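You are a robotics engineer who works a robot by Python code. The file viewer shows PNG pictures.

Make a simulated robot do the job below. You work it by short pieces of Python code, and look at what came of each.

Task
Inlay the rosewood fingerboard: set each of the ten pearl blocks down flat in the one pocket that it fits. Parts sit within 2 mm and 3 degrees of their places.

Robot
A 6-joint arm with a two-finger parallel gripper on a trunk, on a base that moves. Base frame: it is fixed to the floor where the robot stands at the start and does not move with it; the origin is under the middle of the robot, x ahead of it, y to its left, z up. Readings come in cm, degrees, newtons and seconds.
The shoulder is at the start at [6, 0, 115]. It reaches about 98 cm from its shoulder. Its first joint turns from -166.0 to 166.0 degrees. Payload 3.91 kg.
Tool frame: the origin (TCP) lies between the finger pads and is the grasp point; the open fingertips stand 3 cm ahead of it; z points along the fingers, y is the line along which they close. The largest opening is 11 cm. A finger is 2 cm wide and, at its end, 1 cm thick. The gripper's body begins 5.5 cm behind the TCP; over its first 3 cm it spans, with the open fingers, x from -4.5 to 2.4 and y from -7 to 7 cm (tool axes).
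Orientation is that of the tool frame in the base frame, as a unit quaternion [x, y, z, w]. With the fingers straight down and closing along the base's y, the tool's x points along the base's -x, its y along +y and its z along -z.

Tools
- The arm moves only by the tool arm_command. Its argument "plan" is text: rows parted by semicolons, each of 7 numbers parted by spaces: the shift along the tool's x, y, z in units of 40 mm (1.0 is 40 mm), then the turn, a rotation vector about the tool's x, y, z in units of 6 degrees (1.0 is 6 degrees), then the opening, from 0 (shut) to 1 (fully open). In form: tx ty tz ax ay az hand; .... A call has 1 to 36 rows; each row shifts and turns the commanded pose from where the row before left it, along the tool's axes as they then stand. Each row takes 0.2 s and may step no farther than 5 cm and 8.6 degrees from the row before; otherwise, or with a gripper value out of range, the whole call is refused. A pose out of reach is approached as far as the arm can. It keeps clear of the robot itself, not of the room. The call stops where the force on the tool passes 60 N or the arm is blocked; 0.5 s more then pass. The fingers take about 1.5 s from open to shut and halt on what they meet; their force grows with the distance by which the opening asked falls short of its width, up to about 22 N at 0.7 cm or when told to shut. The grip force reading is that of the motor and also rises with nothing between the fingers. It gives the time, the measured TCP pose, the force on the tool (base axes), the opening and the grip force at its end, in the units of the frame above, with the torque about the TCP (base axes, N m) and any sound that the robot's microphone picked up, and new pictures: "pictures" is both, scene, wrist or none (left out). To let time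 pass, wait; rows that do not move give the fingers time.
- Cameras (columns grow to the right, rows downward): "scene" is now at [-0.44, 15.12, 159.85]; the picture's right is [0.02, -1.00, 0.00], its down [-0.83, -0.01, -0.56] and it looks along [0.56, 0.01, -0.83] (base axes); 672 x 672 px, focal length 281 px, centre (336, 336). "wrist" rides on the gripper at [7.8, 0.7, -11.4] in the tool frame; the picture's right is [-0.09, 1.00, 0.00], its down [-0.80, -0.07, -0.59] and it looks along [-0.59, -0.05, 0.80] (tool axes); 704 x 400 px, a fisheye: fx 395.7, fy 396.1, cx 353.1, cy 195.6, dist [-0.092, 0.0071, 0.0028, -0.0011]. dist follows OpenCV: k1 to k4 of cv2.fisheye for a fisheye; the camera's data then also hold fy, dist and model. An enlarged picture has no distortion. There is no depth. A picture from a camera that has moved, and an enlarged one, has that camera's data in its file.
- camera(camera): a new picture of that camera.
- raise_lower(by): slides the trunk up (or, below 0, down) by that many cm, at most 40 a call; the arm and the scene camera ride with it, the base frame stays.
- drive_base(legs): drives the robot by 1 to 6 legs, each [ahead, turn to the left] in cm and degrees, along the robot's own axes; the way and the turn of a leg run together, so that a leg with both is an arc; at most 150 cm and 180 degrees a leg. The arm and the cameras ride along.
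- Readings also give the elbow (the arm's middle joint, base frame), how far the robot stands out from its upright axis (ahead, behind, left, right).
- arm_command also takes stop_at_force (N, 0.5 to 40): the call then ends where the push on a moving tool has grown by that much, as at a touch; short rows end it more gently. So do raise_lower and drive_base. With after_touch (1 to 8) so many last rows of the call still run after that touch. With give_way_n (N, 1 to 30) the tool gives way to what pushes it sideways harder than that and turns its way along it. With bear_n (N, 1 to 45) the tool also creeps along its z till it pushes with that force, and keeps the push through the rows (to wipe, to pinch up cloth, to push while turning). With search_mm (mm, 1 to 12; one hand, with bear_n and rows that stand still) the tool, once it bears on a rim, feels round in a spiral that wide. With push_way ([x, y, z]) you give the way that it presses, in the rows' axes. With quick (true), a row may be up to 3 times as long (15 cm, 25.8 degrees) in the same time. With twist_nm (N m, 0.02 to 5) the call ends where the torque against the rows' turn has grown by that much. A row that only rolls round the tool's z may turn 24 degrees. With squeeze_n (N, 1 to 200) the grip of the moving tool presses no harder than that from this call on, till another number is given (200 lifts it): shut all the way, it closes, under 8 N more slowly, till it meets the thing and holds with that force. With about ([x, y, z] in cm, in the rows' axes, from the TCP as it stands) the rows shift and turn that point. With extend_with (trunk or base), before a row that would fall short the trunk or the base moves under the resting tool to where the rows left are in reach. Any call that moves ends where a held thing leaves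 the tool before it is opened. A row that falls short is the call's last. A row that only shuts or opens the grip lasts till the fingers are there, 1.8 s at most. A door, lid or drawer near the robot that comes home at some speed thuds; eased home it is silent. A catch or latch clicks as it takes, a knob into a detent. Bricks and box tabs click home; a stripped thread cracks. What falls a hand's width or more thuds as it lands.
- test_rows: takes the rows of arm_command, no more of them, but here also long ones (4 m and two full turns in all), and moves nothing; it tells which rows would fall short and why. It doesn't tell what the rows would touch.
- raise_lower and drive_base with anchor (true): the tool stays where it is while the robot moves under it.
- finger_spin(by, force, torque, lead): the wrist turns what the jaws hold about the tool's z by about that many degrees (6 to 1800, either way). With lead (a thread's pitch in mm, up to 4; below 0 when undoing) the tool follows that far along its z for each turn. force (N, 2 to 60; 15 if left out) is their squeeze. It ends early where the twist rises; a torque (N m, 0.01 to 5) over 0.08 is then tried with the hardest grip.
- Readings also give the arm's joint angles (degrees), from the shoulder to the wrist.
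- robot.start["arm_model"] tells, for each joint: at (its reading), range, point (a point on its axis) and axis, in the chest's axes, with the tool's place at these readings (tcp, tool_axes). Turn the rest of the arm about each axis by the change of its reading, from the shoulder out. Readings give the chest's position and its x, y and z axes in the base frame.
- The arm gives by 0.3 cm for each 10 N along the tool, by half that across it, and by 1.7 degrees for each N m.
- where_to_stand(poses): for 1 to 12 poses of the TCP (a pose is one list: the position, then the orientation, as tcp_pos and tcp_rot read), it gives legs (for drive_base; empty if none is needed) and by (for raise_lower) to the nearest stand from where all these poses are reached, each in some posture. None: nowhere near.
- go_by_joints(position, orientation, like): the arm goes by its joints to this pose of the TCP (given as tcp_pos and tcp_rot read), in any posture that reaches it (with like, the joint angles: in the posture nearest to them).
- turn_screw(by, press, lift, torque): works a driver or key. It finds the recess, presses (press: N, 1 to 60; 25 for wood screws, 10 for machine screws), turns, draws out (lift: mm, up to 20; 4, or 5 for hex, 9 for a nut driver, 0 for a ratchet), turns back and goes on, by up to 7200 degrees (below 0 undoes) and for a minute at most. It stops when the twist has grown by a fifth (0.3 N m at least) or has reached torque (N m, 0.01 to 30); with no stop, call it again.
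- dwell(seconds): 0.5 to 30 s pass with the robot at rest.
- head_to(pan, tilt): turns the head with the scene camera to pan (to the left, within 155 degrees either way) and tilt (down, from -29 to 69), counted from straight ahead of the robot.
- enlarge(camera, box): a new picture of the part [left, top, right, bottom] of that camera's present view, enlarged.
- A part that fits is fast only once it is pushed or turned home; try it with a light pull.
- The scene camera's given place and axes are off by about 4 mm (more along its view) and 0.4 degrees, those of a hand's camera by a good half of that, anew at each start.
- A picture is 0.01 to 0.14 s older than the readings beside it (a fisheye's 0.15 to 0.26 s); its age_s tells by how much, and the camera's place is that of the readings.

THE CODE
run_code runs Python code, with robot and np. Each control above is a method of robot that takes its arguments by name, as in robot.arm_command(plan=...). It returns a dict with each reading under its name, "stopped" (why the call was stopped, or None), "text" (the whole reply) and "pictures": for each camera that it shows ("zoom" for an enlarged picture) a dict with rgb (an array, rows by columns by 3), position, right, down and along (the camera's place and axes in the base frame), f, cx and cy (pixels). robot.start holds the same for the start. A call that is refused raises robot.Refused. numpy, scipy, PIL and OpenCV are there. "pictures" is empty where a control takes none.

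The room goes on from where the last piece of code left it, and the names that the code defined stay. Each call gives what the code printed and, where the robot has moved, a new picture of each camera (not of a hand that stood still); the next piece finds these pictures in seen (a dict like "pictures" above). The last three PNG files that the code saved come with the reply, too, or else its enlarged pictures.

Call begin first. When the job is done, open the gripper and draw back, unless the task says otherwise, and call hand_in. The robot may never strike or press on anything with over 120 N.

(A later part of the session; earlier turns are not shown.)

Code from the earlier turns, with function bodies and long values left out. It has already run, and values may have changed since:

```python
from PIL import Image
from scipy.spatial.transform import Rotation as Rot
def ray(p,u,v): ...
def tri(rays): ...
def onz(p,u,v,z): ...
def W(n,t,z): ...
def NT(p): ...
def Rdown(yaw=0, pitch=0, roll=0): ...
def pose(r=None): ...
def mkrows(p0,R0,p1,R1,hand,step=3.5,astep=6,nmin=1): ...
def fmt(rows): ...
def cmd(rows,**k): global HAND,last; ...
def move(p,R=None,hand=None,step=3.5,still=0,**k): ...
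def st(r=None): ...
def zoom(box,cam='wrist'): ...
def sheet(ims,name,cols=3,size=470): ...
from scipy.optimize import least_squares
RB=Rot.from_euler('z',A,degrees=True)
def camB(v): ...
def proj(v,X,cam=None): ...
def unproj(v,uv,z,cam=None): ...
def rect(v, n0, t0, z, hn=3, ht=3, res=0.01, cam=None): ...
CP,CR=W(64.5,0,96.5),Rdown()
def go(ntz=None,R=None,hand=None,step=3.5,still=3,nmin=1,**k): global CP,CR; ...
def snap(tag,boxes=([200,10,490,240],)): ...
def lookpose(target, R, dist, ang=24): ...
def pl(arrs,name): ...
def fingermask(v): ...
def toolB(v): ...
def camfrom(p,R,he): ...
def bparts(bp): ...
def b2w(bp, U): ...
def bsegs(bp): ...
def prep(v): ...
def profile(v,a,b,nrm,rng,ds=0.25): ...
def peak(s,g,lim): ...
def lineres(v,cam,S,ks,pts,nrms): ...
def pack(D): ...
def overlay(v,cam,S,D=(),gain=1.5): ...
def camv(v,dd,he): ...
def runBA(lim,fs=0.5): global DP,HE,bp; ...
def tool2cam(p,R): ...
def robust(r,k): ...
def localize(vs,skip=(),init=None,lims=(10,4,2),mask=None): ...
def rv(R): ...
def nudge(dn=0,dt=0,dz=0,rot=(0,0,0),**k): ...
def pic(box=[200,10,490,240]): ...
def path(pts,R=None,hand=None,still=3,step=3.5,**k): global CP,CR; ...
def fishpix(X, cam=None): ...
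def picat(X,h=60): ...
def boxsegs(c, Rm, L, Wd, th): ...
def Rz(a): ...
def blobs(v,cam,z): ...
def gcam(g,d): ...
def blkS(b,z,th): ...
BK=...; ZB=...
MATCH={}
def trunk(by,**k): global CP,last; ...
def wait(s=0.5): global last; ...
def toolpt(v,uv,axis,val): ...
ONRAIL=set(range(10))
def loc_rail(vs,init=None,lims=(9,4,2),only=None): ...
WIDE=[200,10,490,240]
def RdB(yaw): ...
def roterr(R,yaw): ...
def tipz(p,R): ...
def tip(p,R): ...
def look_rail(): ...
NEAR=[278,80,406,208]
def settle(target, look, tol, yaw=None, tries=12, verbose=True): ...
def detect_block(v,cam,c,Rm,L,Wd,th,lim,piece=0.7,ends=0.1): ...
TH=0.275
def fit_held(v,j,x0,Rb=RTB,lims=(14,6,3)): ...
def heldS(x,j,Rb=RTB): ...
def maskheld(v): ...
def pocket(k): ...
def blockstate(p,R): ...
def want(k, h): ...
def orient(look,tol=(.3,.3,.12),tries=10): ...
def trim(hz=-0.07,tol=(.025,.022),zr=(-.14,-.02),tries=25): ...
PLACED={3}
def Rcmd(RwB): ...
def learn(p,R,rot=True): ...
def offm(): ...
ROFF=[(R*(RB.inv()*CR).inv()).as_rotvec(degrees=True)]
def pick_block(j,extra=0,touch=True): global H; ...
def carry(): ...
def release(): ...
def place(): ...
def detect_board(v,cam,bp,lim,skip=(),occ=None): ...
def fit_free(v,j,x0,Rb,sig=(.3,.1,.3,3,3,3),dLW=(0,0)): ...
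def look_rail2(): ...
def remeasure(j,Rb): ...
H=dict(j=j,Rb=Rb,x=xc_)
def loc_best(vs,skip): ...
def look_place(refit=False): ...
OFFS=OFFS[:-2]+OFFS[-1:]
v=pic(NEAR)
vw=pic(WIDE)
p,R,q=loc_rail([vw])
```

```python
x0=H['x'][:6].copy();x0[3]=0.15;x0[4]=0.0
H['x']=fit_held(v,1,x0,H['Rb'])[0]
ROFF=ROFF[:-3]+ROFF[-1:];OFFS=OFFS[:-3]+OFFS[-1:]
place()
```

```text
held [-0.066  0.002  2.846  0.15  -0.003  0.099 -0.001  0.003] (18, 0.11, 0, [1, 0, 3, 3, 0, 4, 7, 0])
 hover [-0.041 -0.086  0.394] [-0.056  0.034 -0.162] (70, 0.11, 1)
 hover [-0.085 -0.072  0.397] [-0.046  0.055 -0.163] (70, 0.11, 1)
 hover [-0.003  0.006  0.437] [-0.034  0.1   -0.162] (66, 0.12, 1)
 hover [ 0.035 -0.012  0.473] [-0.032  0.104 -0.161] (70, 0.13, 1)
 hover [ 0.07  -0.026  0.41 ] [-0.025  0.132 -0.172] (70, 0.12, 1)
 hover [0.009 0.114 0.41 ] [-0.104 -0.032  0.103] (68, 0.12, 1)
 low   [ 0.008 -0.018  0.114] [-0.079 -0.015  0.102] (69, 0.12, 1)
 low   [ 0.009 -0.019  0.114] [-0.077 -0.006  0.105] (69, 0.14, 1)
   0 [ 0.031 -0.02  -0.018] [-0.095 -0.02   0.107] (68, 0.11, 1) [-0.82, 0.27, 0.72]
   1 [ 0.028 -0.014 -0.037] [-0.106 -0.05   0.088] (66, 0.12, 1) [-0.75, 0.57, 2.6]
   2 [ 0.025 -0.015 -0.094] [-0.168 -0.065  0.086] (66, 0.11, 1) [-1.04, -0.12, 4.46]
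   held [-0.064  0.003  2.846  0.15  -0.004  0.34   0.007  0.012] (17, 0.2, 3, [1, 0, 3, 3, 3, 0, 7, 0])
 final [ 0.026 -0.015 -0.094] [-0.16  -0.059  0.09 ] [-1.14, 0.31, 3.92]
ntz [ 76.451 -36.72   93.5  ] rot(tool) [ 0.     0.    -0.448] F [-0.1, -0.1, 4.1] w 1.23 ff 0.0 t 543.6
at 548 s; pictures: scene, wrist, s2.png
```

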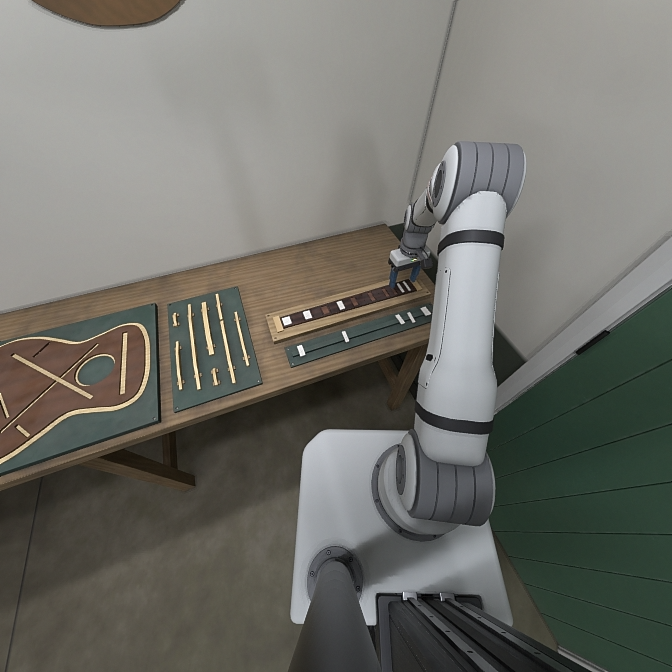

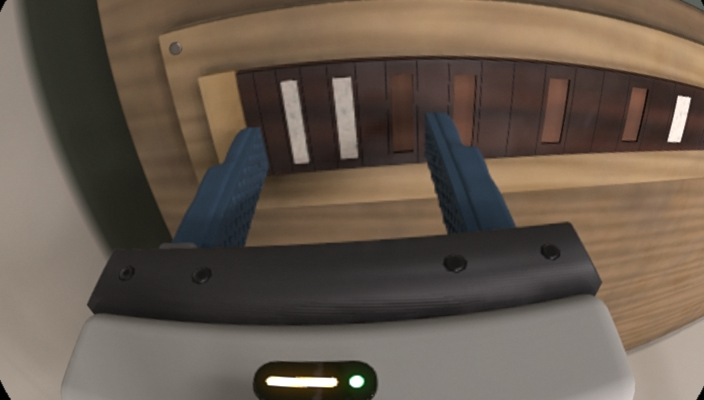

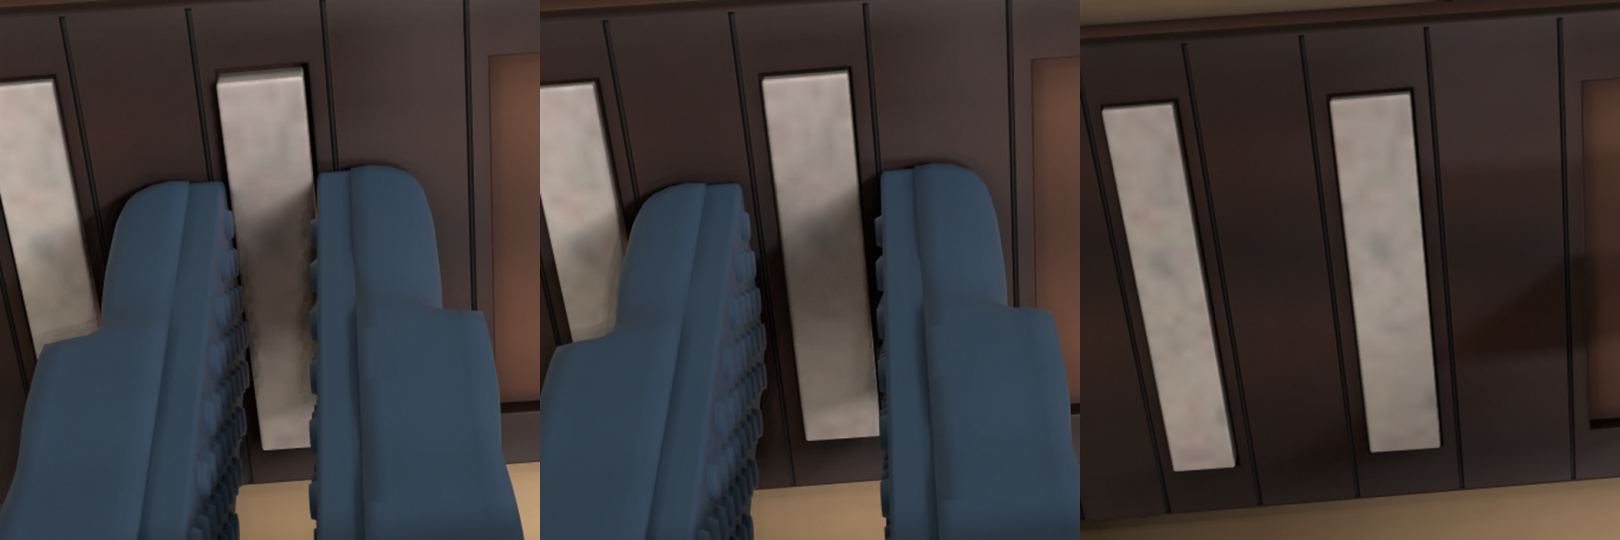

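```python
def look_rail():
    wait();vs=[pic(WIDE),pic(NEAR)]
    p0,R0=toolB(vs[0]);pc=NT(CP)+offm()
    Rc=Rot.from_rotvec(np.mean(ROFF[-8:],0),degrees=True)*RB.inv()*CR
    Rm=Rot.from_quat([R0.as_quat(),Rc.as_quat()]).mean()
    cands=[loc_rail(vs,init=((p0+pc)/2,Rm),lims=(9,4,2,2))]
    if cands[0][2][1]>0.25 or cands[0][2][2]>3:
        cands+=[loc_rail(vs,init=(pc,Rm),lims=(9,4,2,2)),loc_rail(vs,lims=(12,6,3,2,2))]
    p,R,q=min(cands,key=lambda c:c[2][1]+0.02*c[2][2]-0.01*c[2][0])
    return p,R,q,vs
pick_block(8)
```

```text
hover [-0.087 -0.003  0.561] [-0.12  -0.029  0.222] (108, 0.22, 11)
 touch [ 0.018 -0.051 -0.205] [-0.07, 0.32, 0.24]
 touch [ 0.051 -0.064 -0.261] [0.27, -0.08, -0.29]
 touch [ 0.012  0.031 -0.292] [-0.49, 0.55, 0.89]
 touch [ 0.015  0.022 -0.295] [-0.66, 0.48, 3.46]
  e [ 0.064  0.11  -0.047] [-0.113 -0.102  0.228] (114, 0.14, 1) [0.32, -0.04, 0.39]
  e [ 0.008 -0.084  0.027] [-0.144 -0.077  0.217] (116, 0.17, 11) [0.1, -0.08, 0.27]
  e [ 0.   -0.08 -0.04] [-0.145 -0.078  0.218] (116, 0.16, 12) [0.03, 0.34, 0.56]
  e [-0.001 -0.079 -0.043] [-0.141 -0.074  0.219] (116, 0.17, 12) [0.06, -0.09, 0.54]
  e [ 0.046  0.012 -0.067] [-0.118 -0.097  0.225] (115, 0.14, 1) [-0.05, 0.08, -0.05]
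  e [-0.031  0.041  0.008] [-0.117 -0.095  0.228] (114, 0.13, 2) [-0.22, -0.15, 0.08]
 open  [-0.032 -0.038  2.876  0.11  -0.106 -0.193 -0.006  0.002] (44, 0.17, 0, [4, 0, 4, 4, 0, 16, 16, 0])
ntz [ 64.439 -34.071  92.78 ] rot(tool) [0.    0.    4.678] F [-0.1, 0.1, 1.2] w 0.86 ff 7.5 t 571.7
 shut  [-0.076  0.004  2.876  0.11  -0.109  0.084  0.002  0.013] (19, 0.24, 0, [2, 0, 4, 4, 3, 0, 6, 0])
 lift  [-0.076  0.004  2.876  0.11  -0.109  0.094  0.002  0.014] (19, 0.26, 0, [2, 0, 4, 4, 3, 0, 6, 0])
at 574 s; pictures: scene, wrist, s1.png
```

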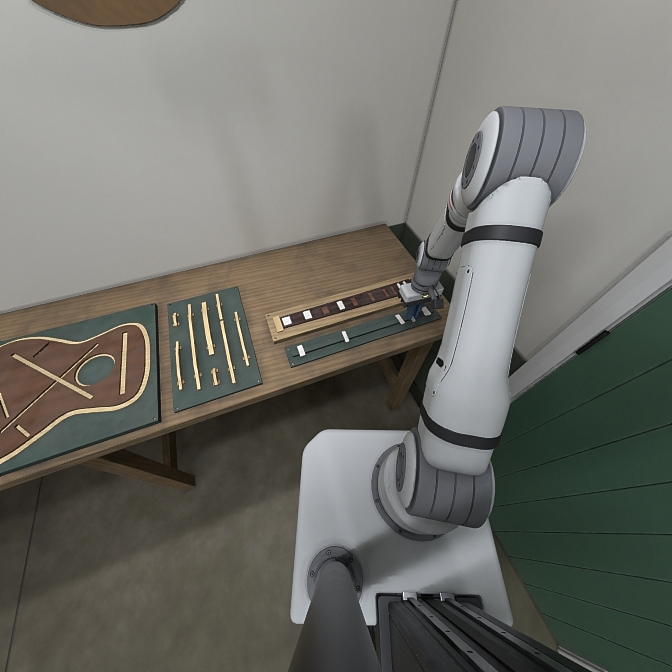

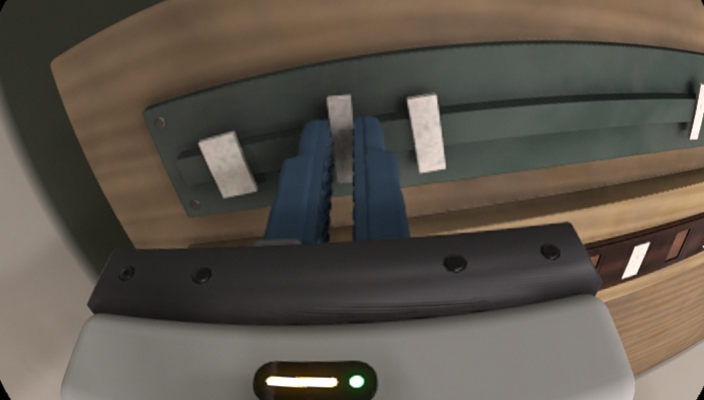

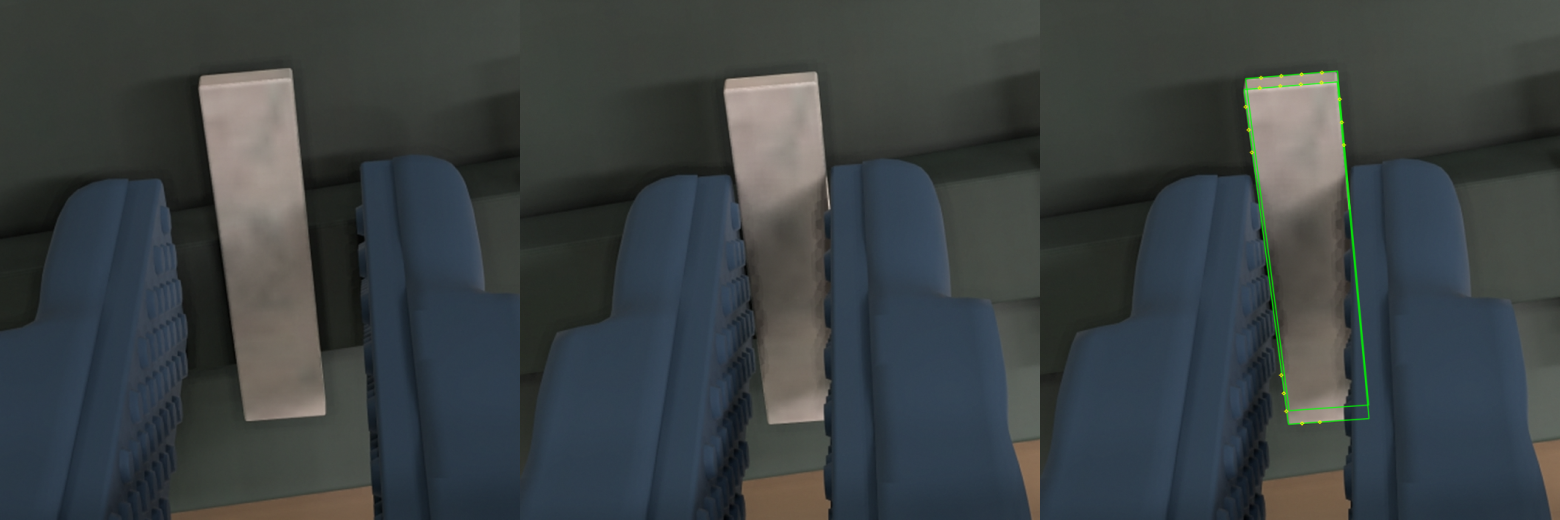

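```python
v=pic(NEAR);x0=H['x'][:6].copy();x0[2]=2.845
H['x']=fit_held(v,8,x0,H['Rb'])[0];print(H['x'])
place()
```

```text
[-0.059  0.007  2.845  0.11  -0.11   0.095 -0.006  0.012]
   held [-0.059  0.006  2.845  0.11  -0.112  0.091 -0.005  0.012] (19, 0.19, 0, [2, 0, 4, 4, 3, 0, 6, 0])
 hover [ 0.05  -0.057  0.501] [-0.354 -0.525 -0.23 ] (70, 0.09, 0)
 hover [ 0.026 -0.044  0.455] [-0.182 -0.028  0.281] (68, 0.11, 0)
 hover [ 0.068 -0.057  0.397] [-0.175 -0.026  0.289] (68, 0.11, 0)
 hover [0.066 0.038 0.416] [ 0.045 -0.079  0.041] (68, 0.11, 0)
 low   [-0.008  0.028  0.097] [ 0.046 -0.066  0.032] (66, 0.12, 0)
 low   [-0.025 -0.075  0.07 ] [ 0.047 -0.075  0.03 ] (67, 0.11, 0)
 low   [-0.06   0.052  0.14 ] [ 0.052 -0.074  0.036] (68, 0.11, 0)
   0 [-0.049 -0.012 -0.059] [ 0.123 -0.055 -0.005] (66, 0.11, 0) [-0.49, 1.59, 0.33]
   1 [-0.032 -0.004 -0.084] [ 0.072 -0.051  0.011] (66, 0.11, 0) [-0.55, 0.63, 0.05]
   held [-0.067  0.006  2.845  0.11  -0.109  0.076 -0.015  0.012] (19, 0.14, 4, [2, 0, 4, 4, 3, 0, 6, 0])
 final [-0.032 -0.004 -0.084] [ 0.071 -0.054  0.012] [-0.01, 0.75, 0.15]
ntz [ 76.513 -34.021  93.49 ] rot(tool) [-0.177  0.316 -0.313] F [0.1, 0.9, 0.2] w 1.38 ff 0.0 t 594.2
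at 598 s; pictures: scene, wrist, s2.png
```

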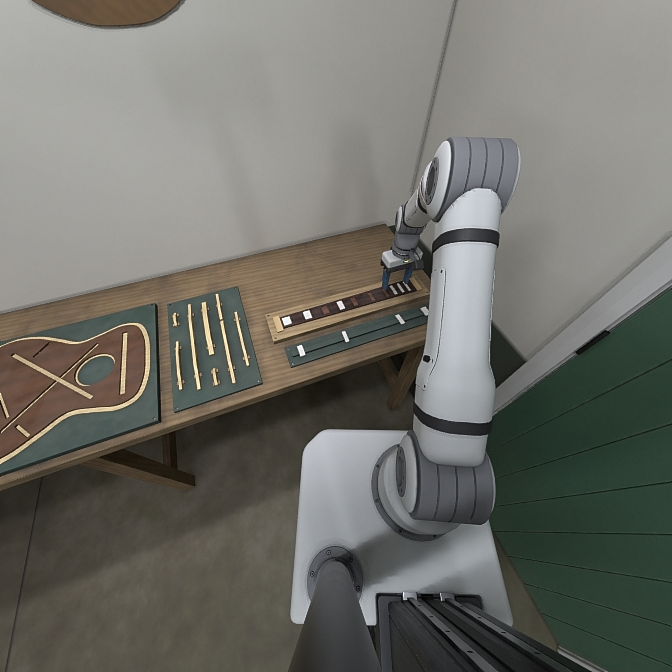

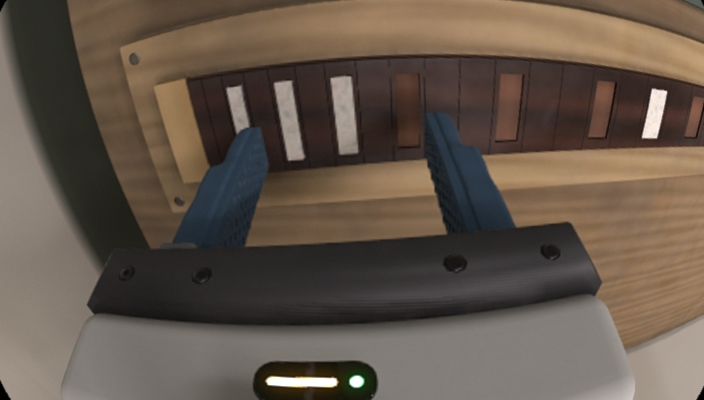

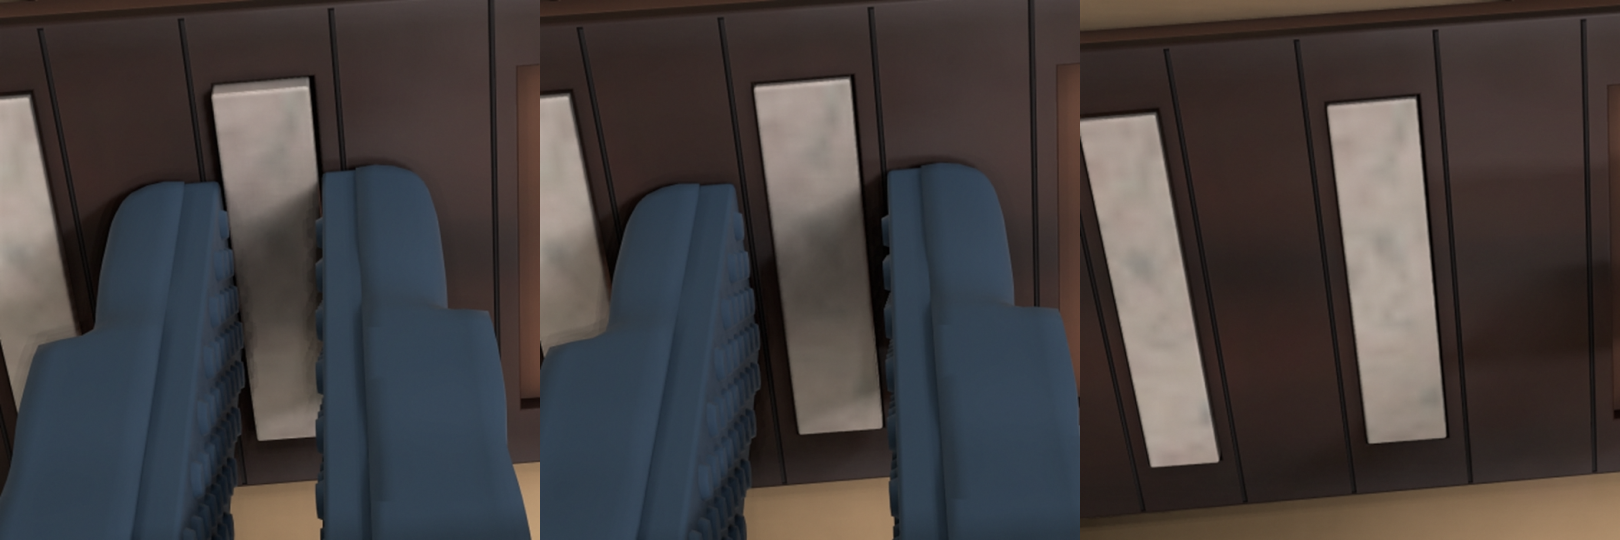

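```python
pick_block(3)
```

```text
hover [0.022 0.045 0.321] [-0.195  0.687  0.099] (58, 0.36, 3)
 hover [ 0.076 -0.001  0.332] [-0.159  0.625 -0.147] (58, 0.32, 3)
 hover [0.015 0.03  0.475] [-0.158  0.659 -0.207] (58, 0.3, 3)
 hover [-0.031 -0.051  0.556] [-0.225  0.414  0.033] (58, 0.29, 3)
 hover [0.032 0.036 0.503] [-0.095  0.436  0.016] (58, 0.31, 3)
 hover [-0.077  0.077  0.563] [ 0.351 -0.464  0.038] (58, 0.27, 0)
 touch [ 0.086 -0.061 -0.375] [-0.01, -0.25, 0.38]
 touch [ 0.101 -0.062 -0.394] [-0.09, -0.18, 0.25]
 touch [ 0.102 -0.065 -0.413] [-0.11, 0.46, 2.86]
  e [ 0.13  -0.068  0.033] [-0.159  0.144  0.06 ] (58, 0.3, 3) [0.27, -0.11, 0.36]
  e [-0.065  0.008 -0.031] [-0.191  0.235  0.041] (58, 0.32, 3) [0.04, 0.05, -0.06]
  e [ 0.036 -0.027 -0.044] [-0.169  0.178  0.056] (58, 0.31, 3) [-0.12, -0.08, -0.01]
  e [ 0.044 -0.027  0.04 ] [-0.244  0.111  0.07 ] (58, 0.28, 4) [-0.12, 0.0, 0.08]
  e [-0.027  0.003  0.004] [-0.176  0.222  0.05 ] (58, 0.33, 3) [-0.33, -0.04, 0.16]
 open  [-0.092 -0.01   2.872  0.187  0.207 -0.014  0.02   0.013] (42, 0.47, 0, [4, 0, 4, 4, 15, 0, 15, 0])
ntz [ 64.991 -12.076  92.89 ] rot(tool) [-0.108  0.563  2.945] F [0.0, -0.1, -0.3] w 1.0 ff 6.5 t 631.1
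 shut  [-0.08   0.004  2.871  0.187  0.201  0.15   0.024  0.01 ] (20, 0.31, 0, [2, 0, 4, 4, 3, 0, 7, 0])
 lift  [-0.08   0.004  2.871  0.188  0.201  0.174  0.024  0.011] (19, 0.26, 1, [2, 0, 4, 4, 3, 0, 6, 0])
at 633 s; pictures: scene, wrist, s1.png
```

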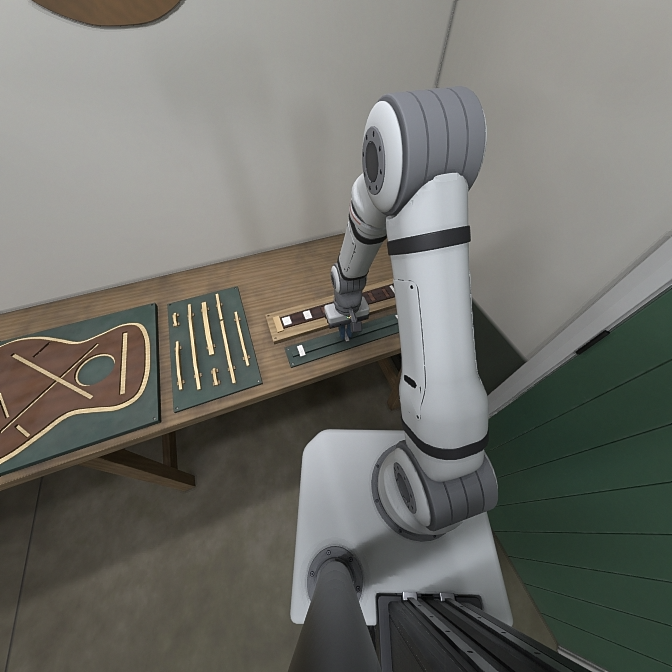

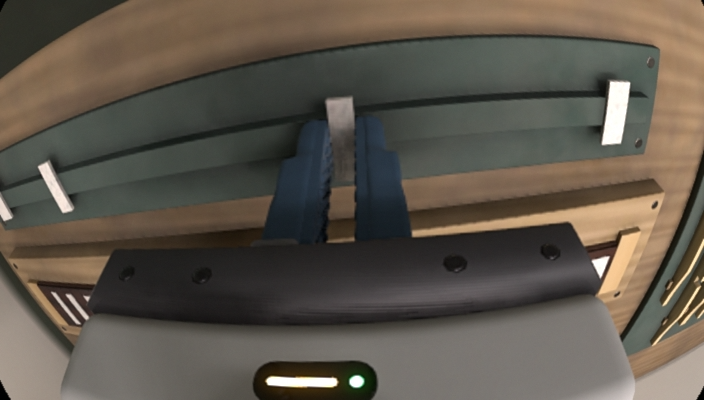

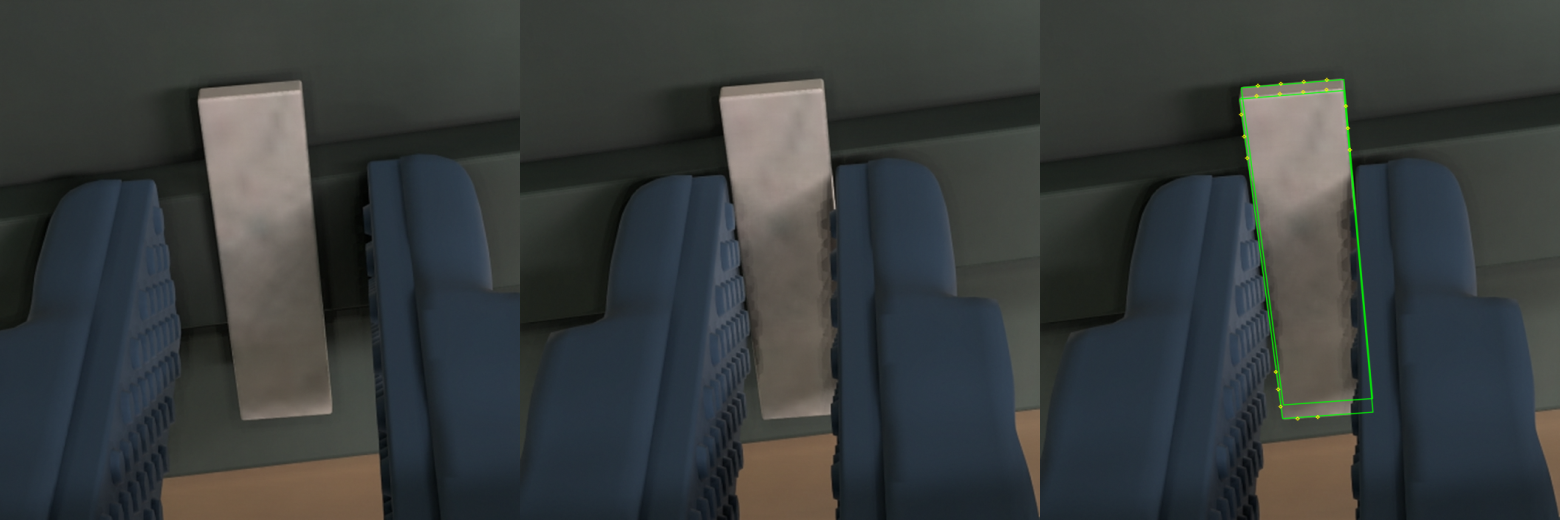

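```python
v=pic(NEAR);x0=H['x'][:6].copy();x0[4]=-0.4;x0[3]=0.15
H['x']=fit_held(v,3,x0,H['Rb'])[0];print(H['x'])
ROFF=ROFF[:-6];OFFS=OFFS[:-6]
place()
```

```text
[-0.076  0.004  2.871  0.15  -0.403  0.107  0.007  0.013]
   held [-0.076  0.005  2.871  0.151 -0.406  0.106  0.007  0.014] (19, 0.16, 0, [2, 0, 4, 4, 3, 0, 6, 0])
 hover [-0.024  0.001  0.466] [ 0.053 -0.327 -0.044] (83, 0.13, 0)
 hover [-0.018  0.004  0.377] [ 0.044 -0.269 -0.02 ] (81, 0.13, 0)
 low   [ 0.002 -0.002  0.251] [ 0.05  -0.269 -0.017] (79, 0.13, 0)
 low   [-0.009  0.003  0.181] [ 0.049 -0.266 -0.023] (79, 0.13, 0)
   0 [-0.026  0.02  -0.124] [ 0.043 -0.292 -0.02 ] (81, 0.14, 0) [0.05, -0.1, 0.37]
   held [-0.087  0.003  2.872  0.15  -0.4   -0.035 -0.036  0.017] (18, 0.33, 0, [2, 0, 4, 4, 2, 0, 6, 0])
 final [-0.026  0.02  -0.123] [ 0.044 -0.287 -0.021] [0.04, 0.19, 0.36]
ntz [ 76.545 -31.074  93.54 ] rot(tool) [-0.199  0.428 -0.313] F [-0.5, 0.0, 0.3] w 1.48 ff 0.0 t 647.2
at 651 s; pictures: scene, wrist, s2.png
```

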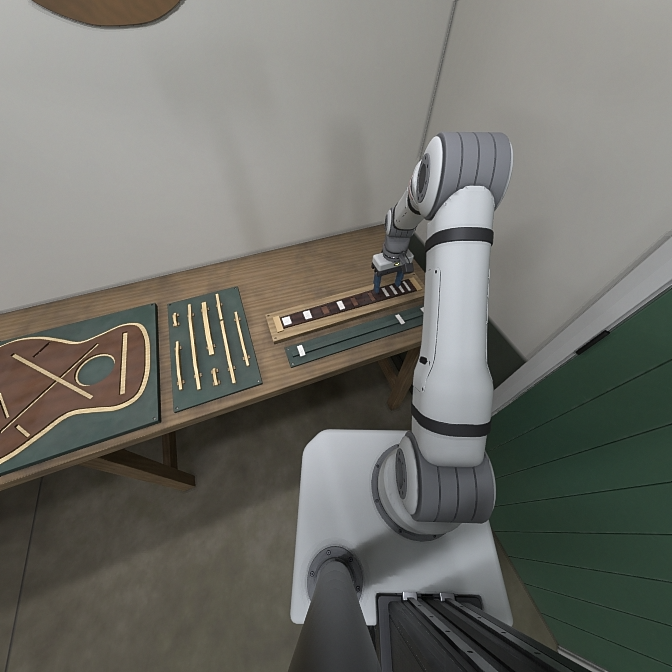

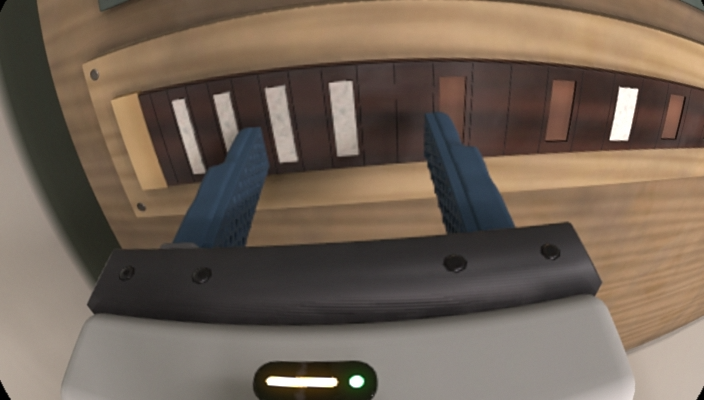

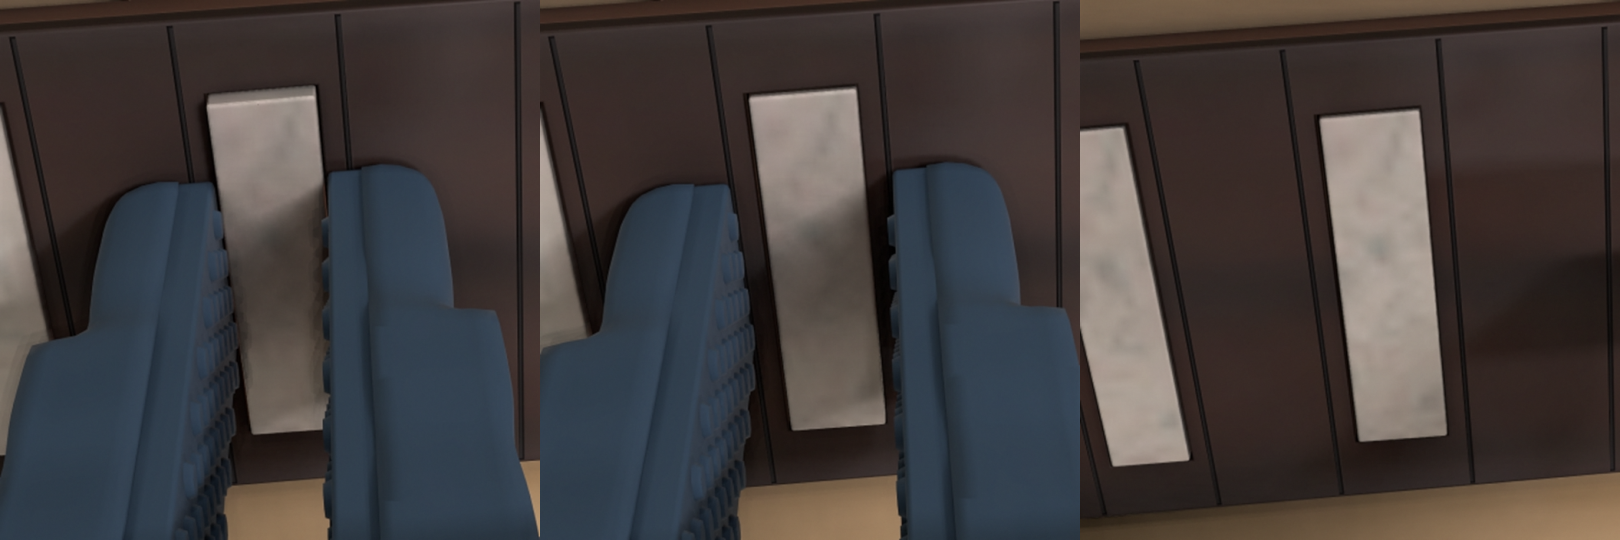

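```python
def loc_rail(vs,init=None,lims=(9,4,2),only=None):
    p0,R0=init or toolB(vs[0]);d=np.zeros(6)
    def pr(d): return p0+d[:3],R0*Rot.from_rotvec(d[3:],degrees=True)
    for lim in lims:
        cam=tool2cam(*pr(d));data=[]
        for v in vs:
            sc=max(1,v['f']/807) if lim>2 else max(1,v['f']/1400)
            for j in (only or ONRAIL):
                c=np.r_[BK[j,:2],ZB]
                if (c-cam[0])@cam[1][:,2]<5: continue
                u=proj(v,c,cam)
                if u.min()<-50 or u.max()>750: continue
                D=detect_block(v,cam,c,Rz(BK[j,2]),BK[j,3],BK[j,4],TH,lim*sc,piece=0.4)
                if D: data.append((v,blkS(BK[j],ZB,TH),pack(D)))
        def res(d,parts=False):
            cam=tool2cam(*pr(d))
            r=np.concatenate([lineres(v,cam,S,*D[:3]) for v,S,D in data])
            if parts: return r
            return np.r_[robust(r,max(.6,lim/3))/0.4,d/[.1,.1,.1,.04,.04,.12]]
        d=least_squares(res,d,method='lm').x
    r=res(d,True);p,R=pr(d)
    return p,R,(len(r),round(float(1.48*np.median(np.abs(r))),2),int((np.abs(r)>1).sum()))
pick_block(7)
```

```text
hover [-0.049 -0.041  0.433] [-0.366 -0.026  0.036] (54, 0.43, 3)
 hover [-0.039  0.064  0.464] [-0.195 -0.055  0.039] (54, 0.48, 3)
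 touch [-0.013  0.058 -0.244] [-0.04, 0.04, 0.28]
 touch [ 0.017  0.05  -0.298] [0.38, 0.32, -0.24]
 touch [-0.002 -0.021 -0.334] [-0.17, 1.26, 2.35]
  e [ 0.014 -0.035  0.012] [-0.25  -0.036  0.026] (54, 0.35, 3) [0.09, -0.28, -0.04]
 open  [-0.007  0.034  2.88   0.252 -0.026 -0.029 -0.001  0.008] (45, 0.3, 0, [5, 0, 5, 5, 15, 0, 15, 0])
ntz [ 65.085 -30.636  92.86 ] rot(tool) [ 0.204  0.156 -3.258] F [-0.3, -1.0, -0.2] w 1.19 ff 8.1 t 669.0
 shut  [ 0.019  0.003  2.88   0.252 -0.029  0.098  0.005  0.011] (22, 0.23, 0, [4, 0, 5, 5, 3, 0, 5, 0])
 lift  [ 0.019  0.004  2.88   0.252 -0.029  0.105  0.005  0.012] (22, 0.25, 0, [4, 0, 5, 5, 3, 0, 5, 0])
at 671 s; pictures: scene, wrist, s1.png
```

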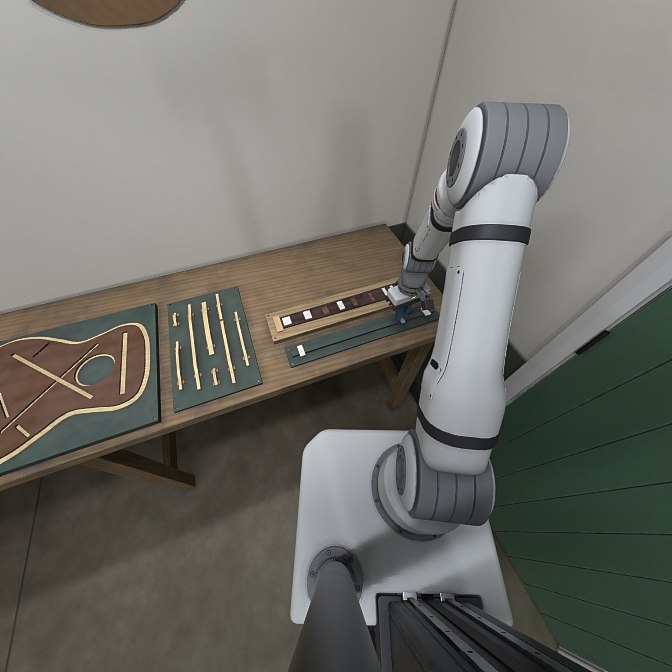

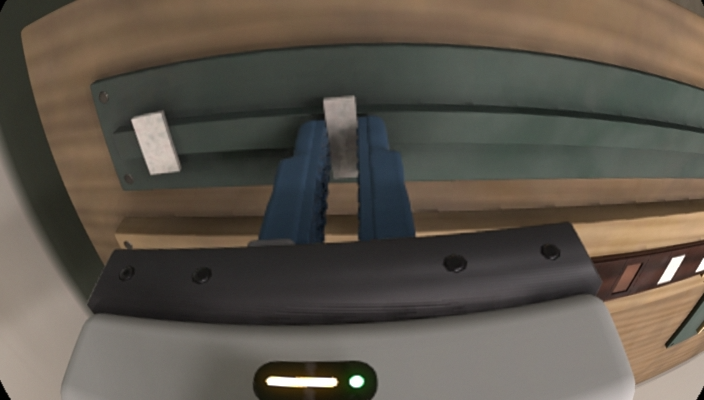

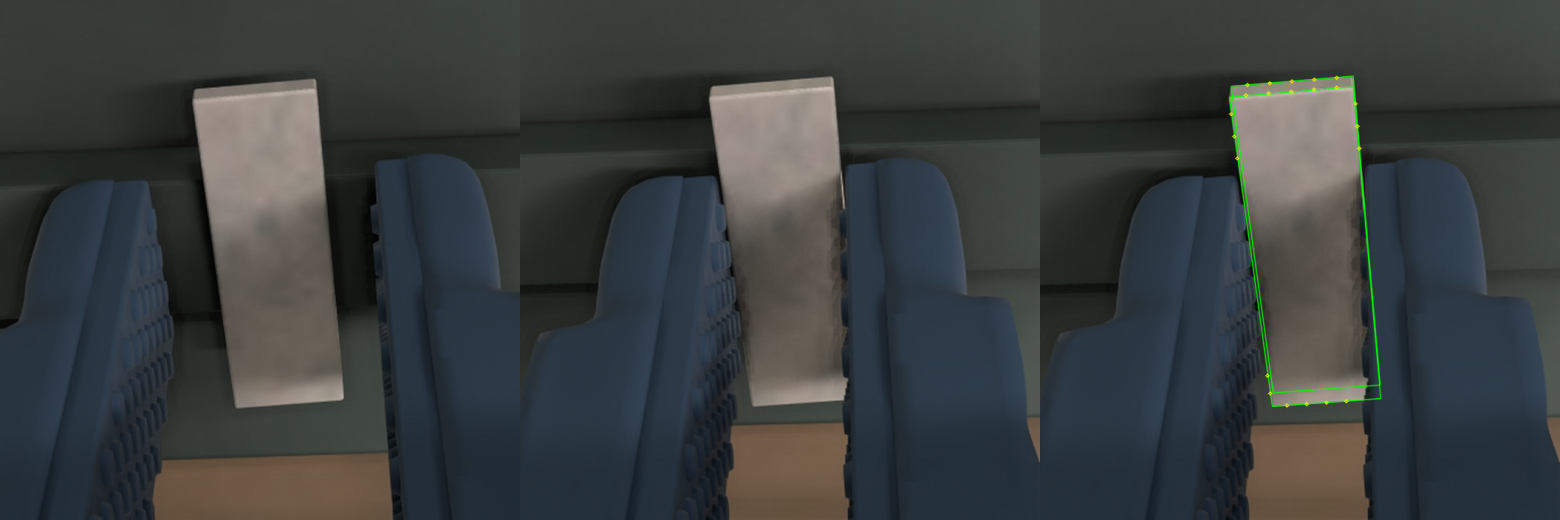

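```python
place()
```

```text
held [ 0.018  0.002  2.88   0.252 -0.033  0.121  0.007  0.012] (22, 0.19, 0, [4, 0, 5, 5, 3, 0, 5, 0])
 hover [ 0.048 -0.042  0.531] [-0.128  0.205  0.042] (68, 0.11, 0)
 low   [-0.018  0.095  0.261] [-0.139  0.202  0.041] (66, 0.09, 0)
 low   [-0.014 -0.007  0.142] [-0.136  0.196  0.039] (63, 0.11, 0)
   0 [-0.083  0.024 -0.104] [-0.13   0.245  0.028] (61, 0.12, 0) [-0.22, -0.2, 0.96]
   1 [ 0.027 -0.013 -0.131] [-0.14   0.185  0.033] (59, 0.12, 0) [0.11, 0.1, 0.35]
   held [ 0.01   0.002  2.88   0.251 -0.025 -0.058 -0.039  0.016] (21, 0.2, 0, [4, 0, 5, 5, 3, 0, 4, 0])
 final [ 0.027 -0.013 -0.13 ] [-0.139  0.184  0.032] [-0.01, 0.04, -0.08]
ntz [ 76.547 -25.823  93.49 ] rot(tool) [-0.065  0.338 -0.448] F [-0.7, 1.2, 0.6] w 1.65 ff 0.1 t 683.8
at 688 s; pictures: scene, wrist, s2.png
```

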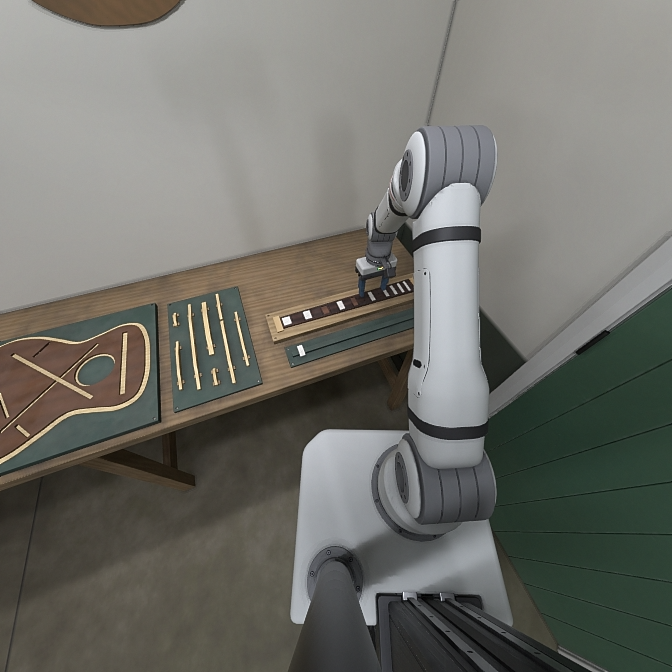

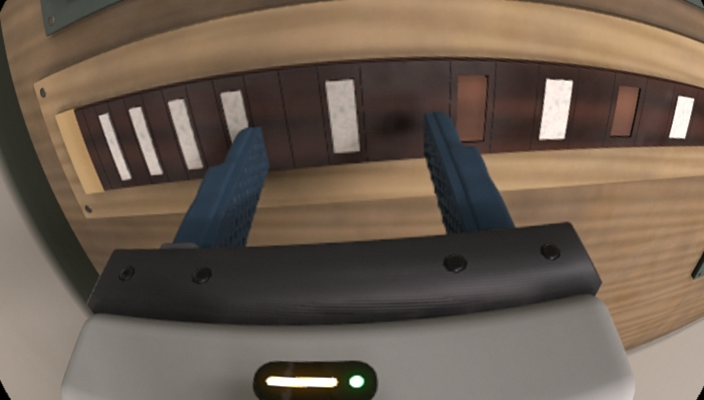

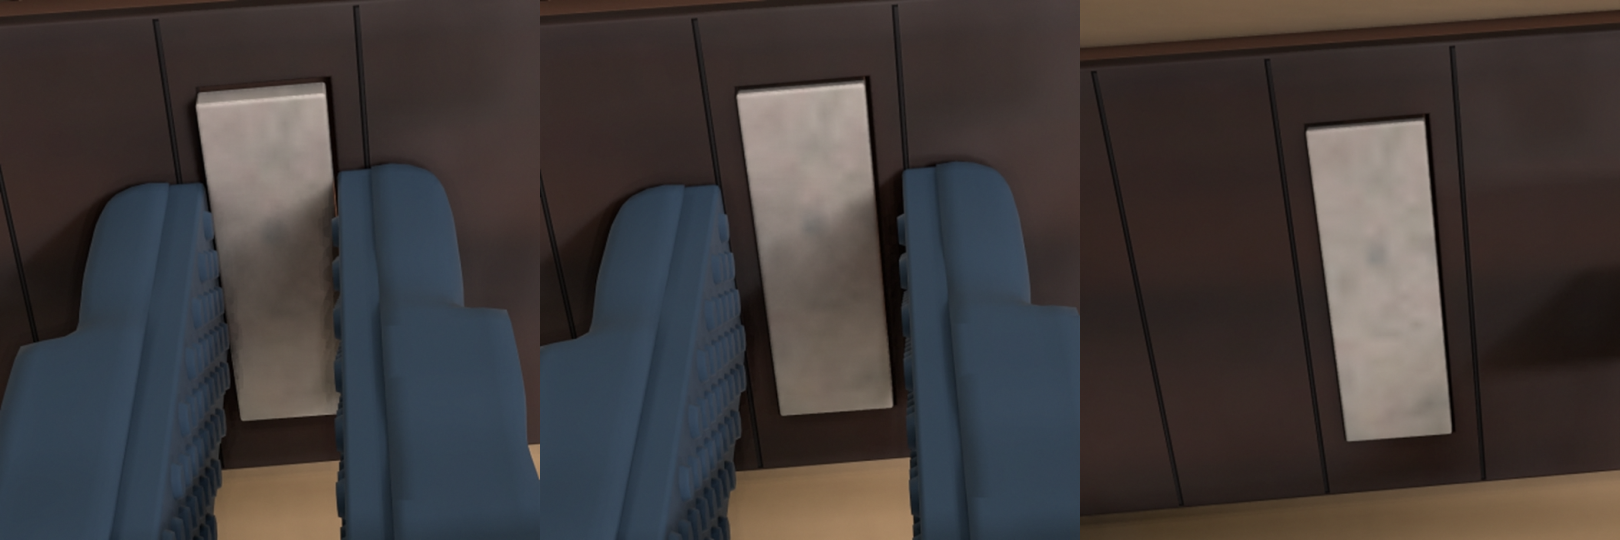

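```python
pick_block(9)
```

```text
hover [0.012 0.039 0.821] [-0.058 -0.109  0.015] (62, 0.21, 1)
 touch [-0.053  0.071 -0.313] [-0.37, 0.16, 3.52]
  e [-0.039  0.066 -0.047] [-0.072 -0.122  0.016] (62, 0.18, 2) [-0.34, -0.06, 0.07]
  e [-0.055 -0.038  0.001] [-0.07  -0.129  0.01 ] (62, 0.15, 0) [0.32, -0.29, 0.09]
 open  [-0.065  0.035  2.869  0.078 -0.13  -0.013 -0.001  0.002] (47, 0.3, 0, [7, 0, 7, 7, 13, 0, 13, 0])
ntz [ 65.045 -39.715  92.85 ] rot(tool) [-0.156  0.203 -3.122] F [0.1, -0.1, 0.9] w 1.84 ff 6.2 t 701.6
 shut  [-0.048  0.     2.869  0.079 -0.135  0.044  0.005  0.005] (24, 0.59, 0, [7, 0, 7, 7, 1, 0, 2, 0])
 lift  [-0.048  0.001  2.869  0.079 -0.135  0.057  0.006  0.005] (24, 0.63, 0, [7, 0, 7, 7, 1, 0, 2, 0])
at 704 s; pictures: scene, wrist, s1.png
```

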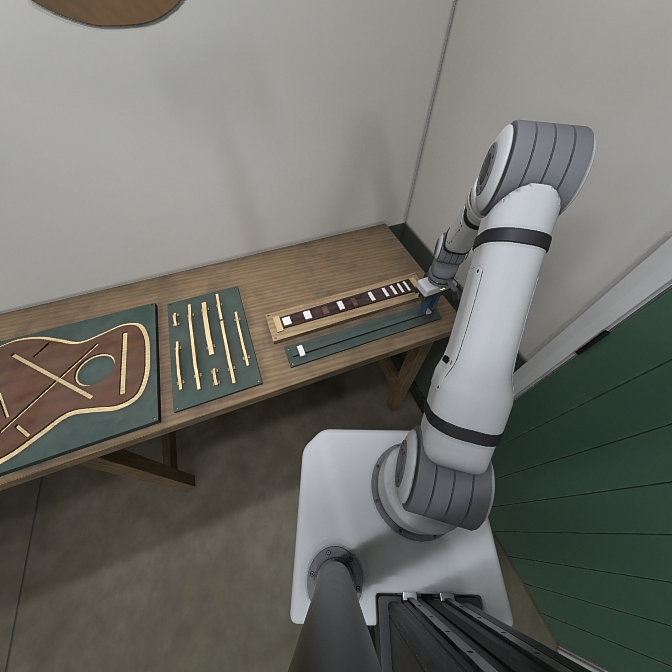

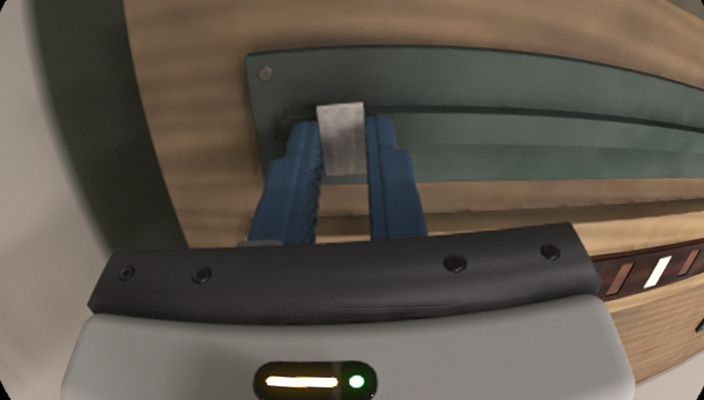

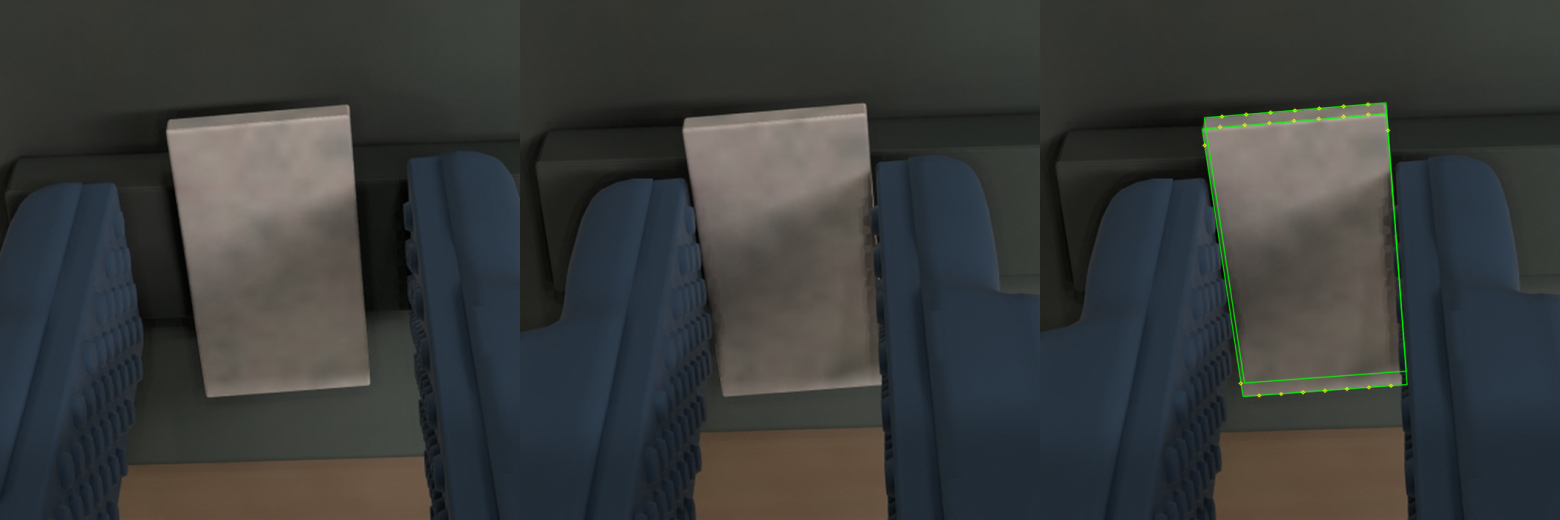

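```python
place()
```

```text
held [-0.051 -0.001  2.869  0.08  -0.14   0.064  0.008  0.005] (24, 0.55, 0, [7, 0, 7, 7, 1, 0, 2, 0])
 hover [-0.036  0.068  0.484] [-0.119 -0.025  0.184] (31, 0.09, 0)
 hover [0.008 0.063 0.324] [-0.108 -0.101 -0.015] (31, 0.11, 1)
 low   [ 0.024 -0.034  0.093] [-0.102 -0.108 -0.01 ] (33, 0.12, 1)
 low   [ 0.02  -0.035  0.091] [-0.104 -0.113 -0.013] (33, 0.12, 1)
   0 [ 0.046 -0.037 -0.042] [-0.106 -0.035 -0.013] (32, 0.13, 1) [-0.25, -0.06, 0.08]
   1 [-0.035  0.    -0.067] [-0.112 -0.093 -0.029] (32, 0.13, 1) [1.04, -0.31, 0.45]
   held [-0.052 -0.     2.869  0.08  -0.14   0.061  0.007  0.005] (24, 0.63, 0, [7, 0, 7, 7, 1, 0, 2, 0])
 final [-0.037  0.001 -0.066] [-0.106 -0.096 -0.033] [1.38, 0.32, 1.13]
ntz [76.446 -9.822 93.59 ] rot(tool) [-0.043  0.225 -0.313] F [0.4, 0.8, -0.4] w 2.28 ff 0.1 t 720.0
at 724 s; pictures: scene, wrist, s2.png
```

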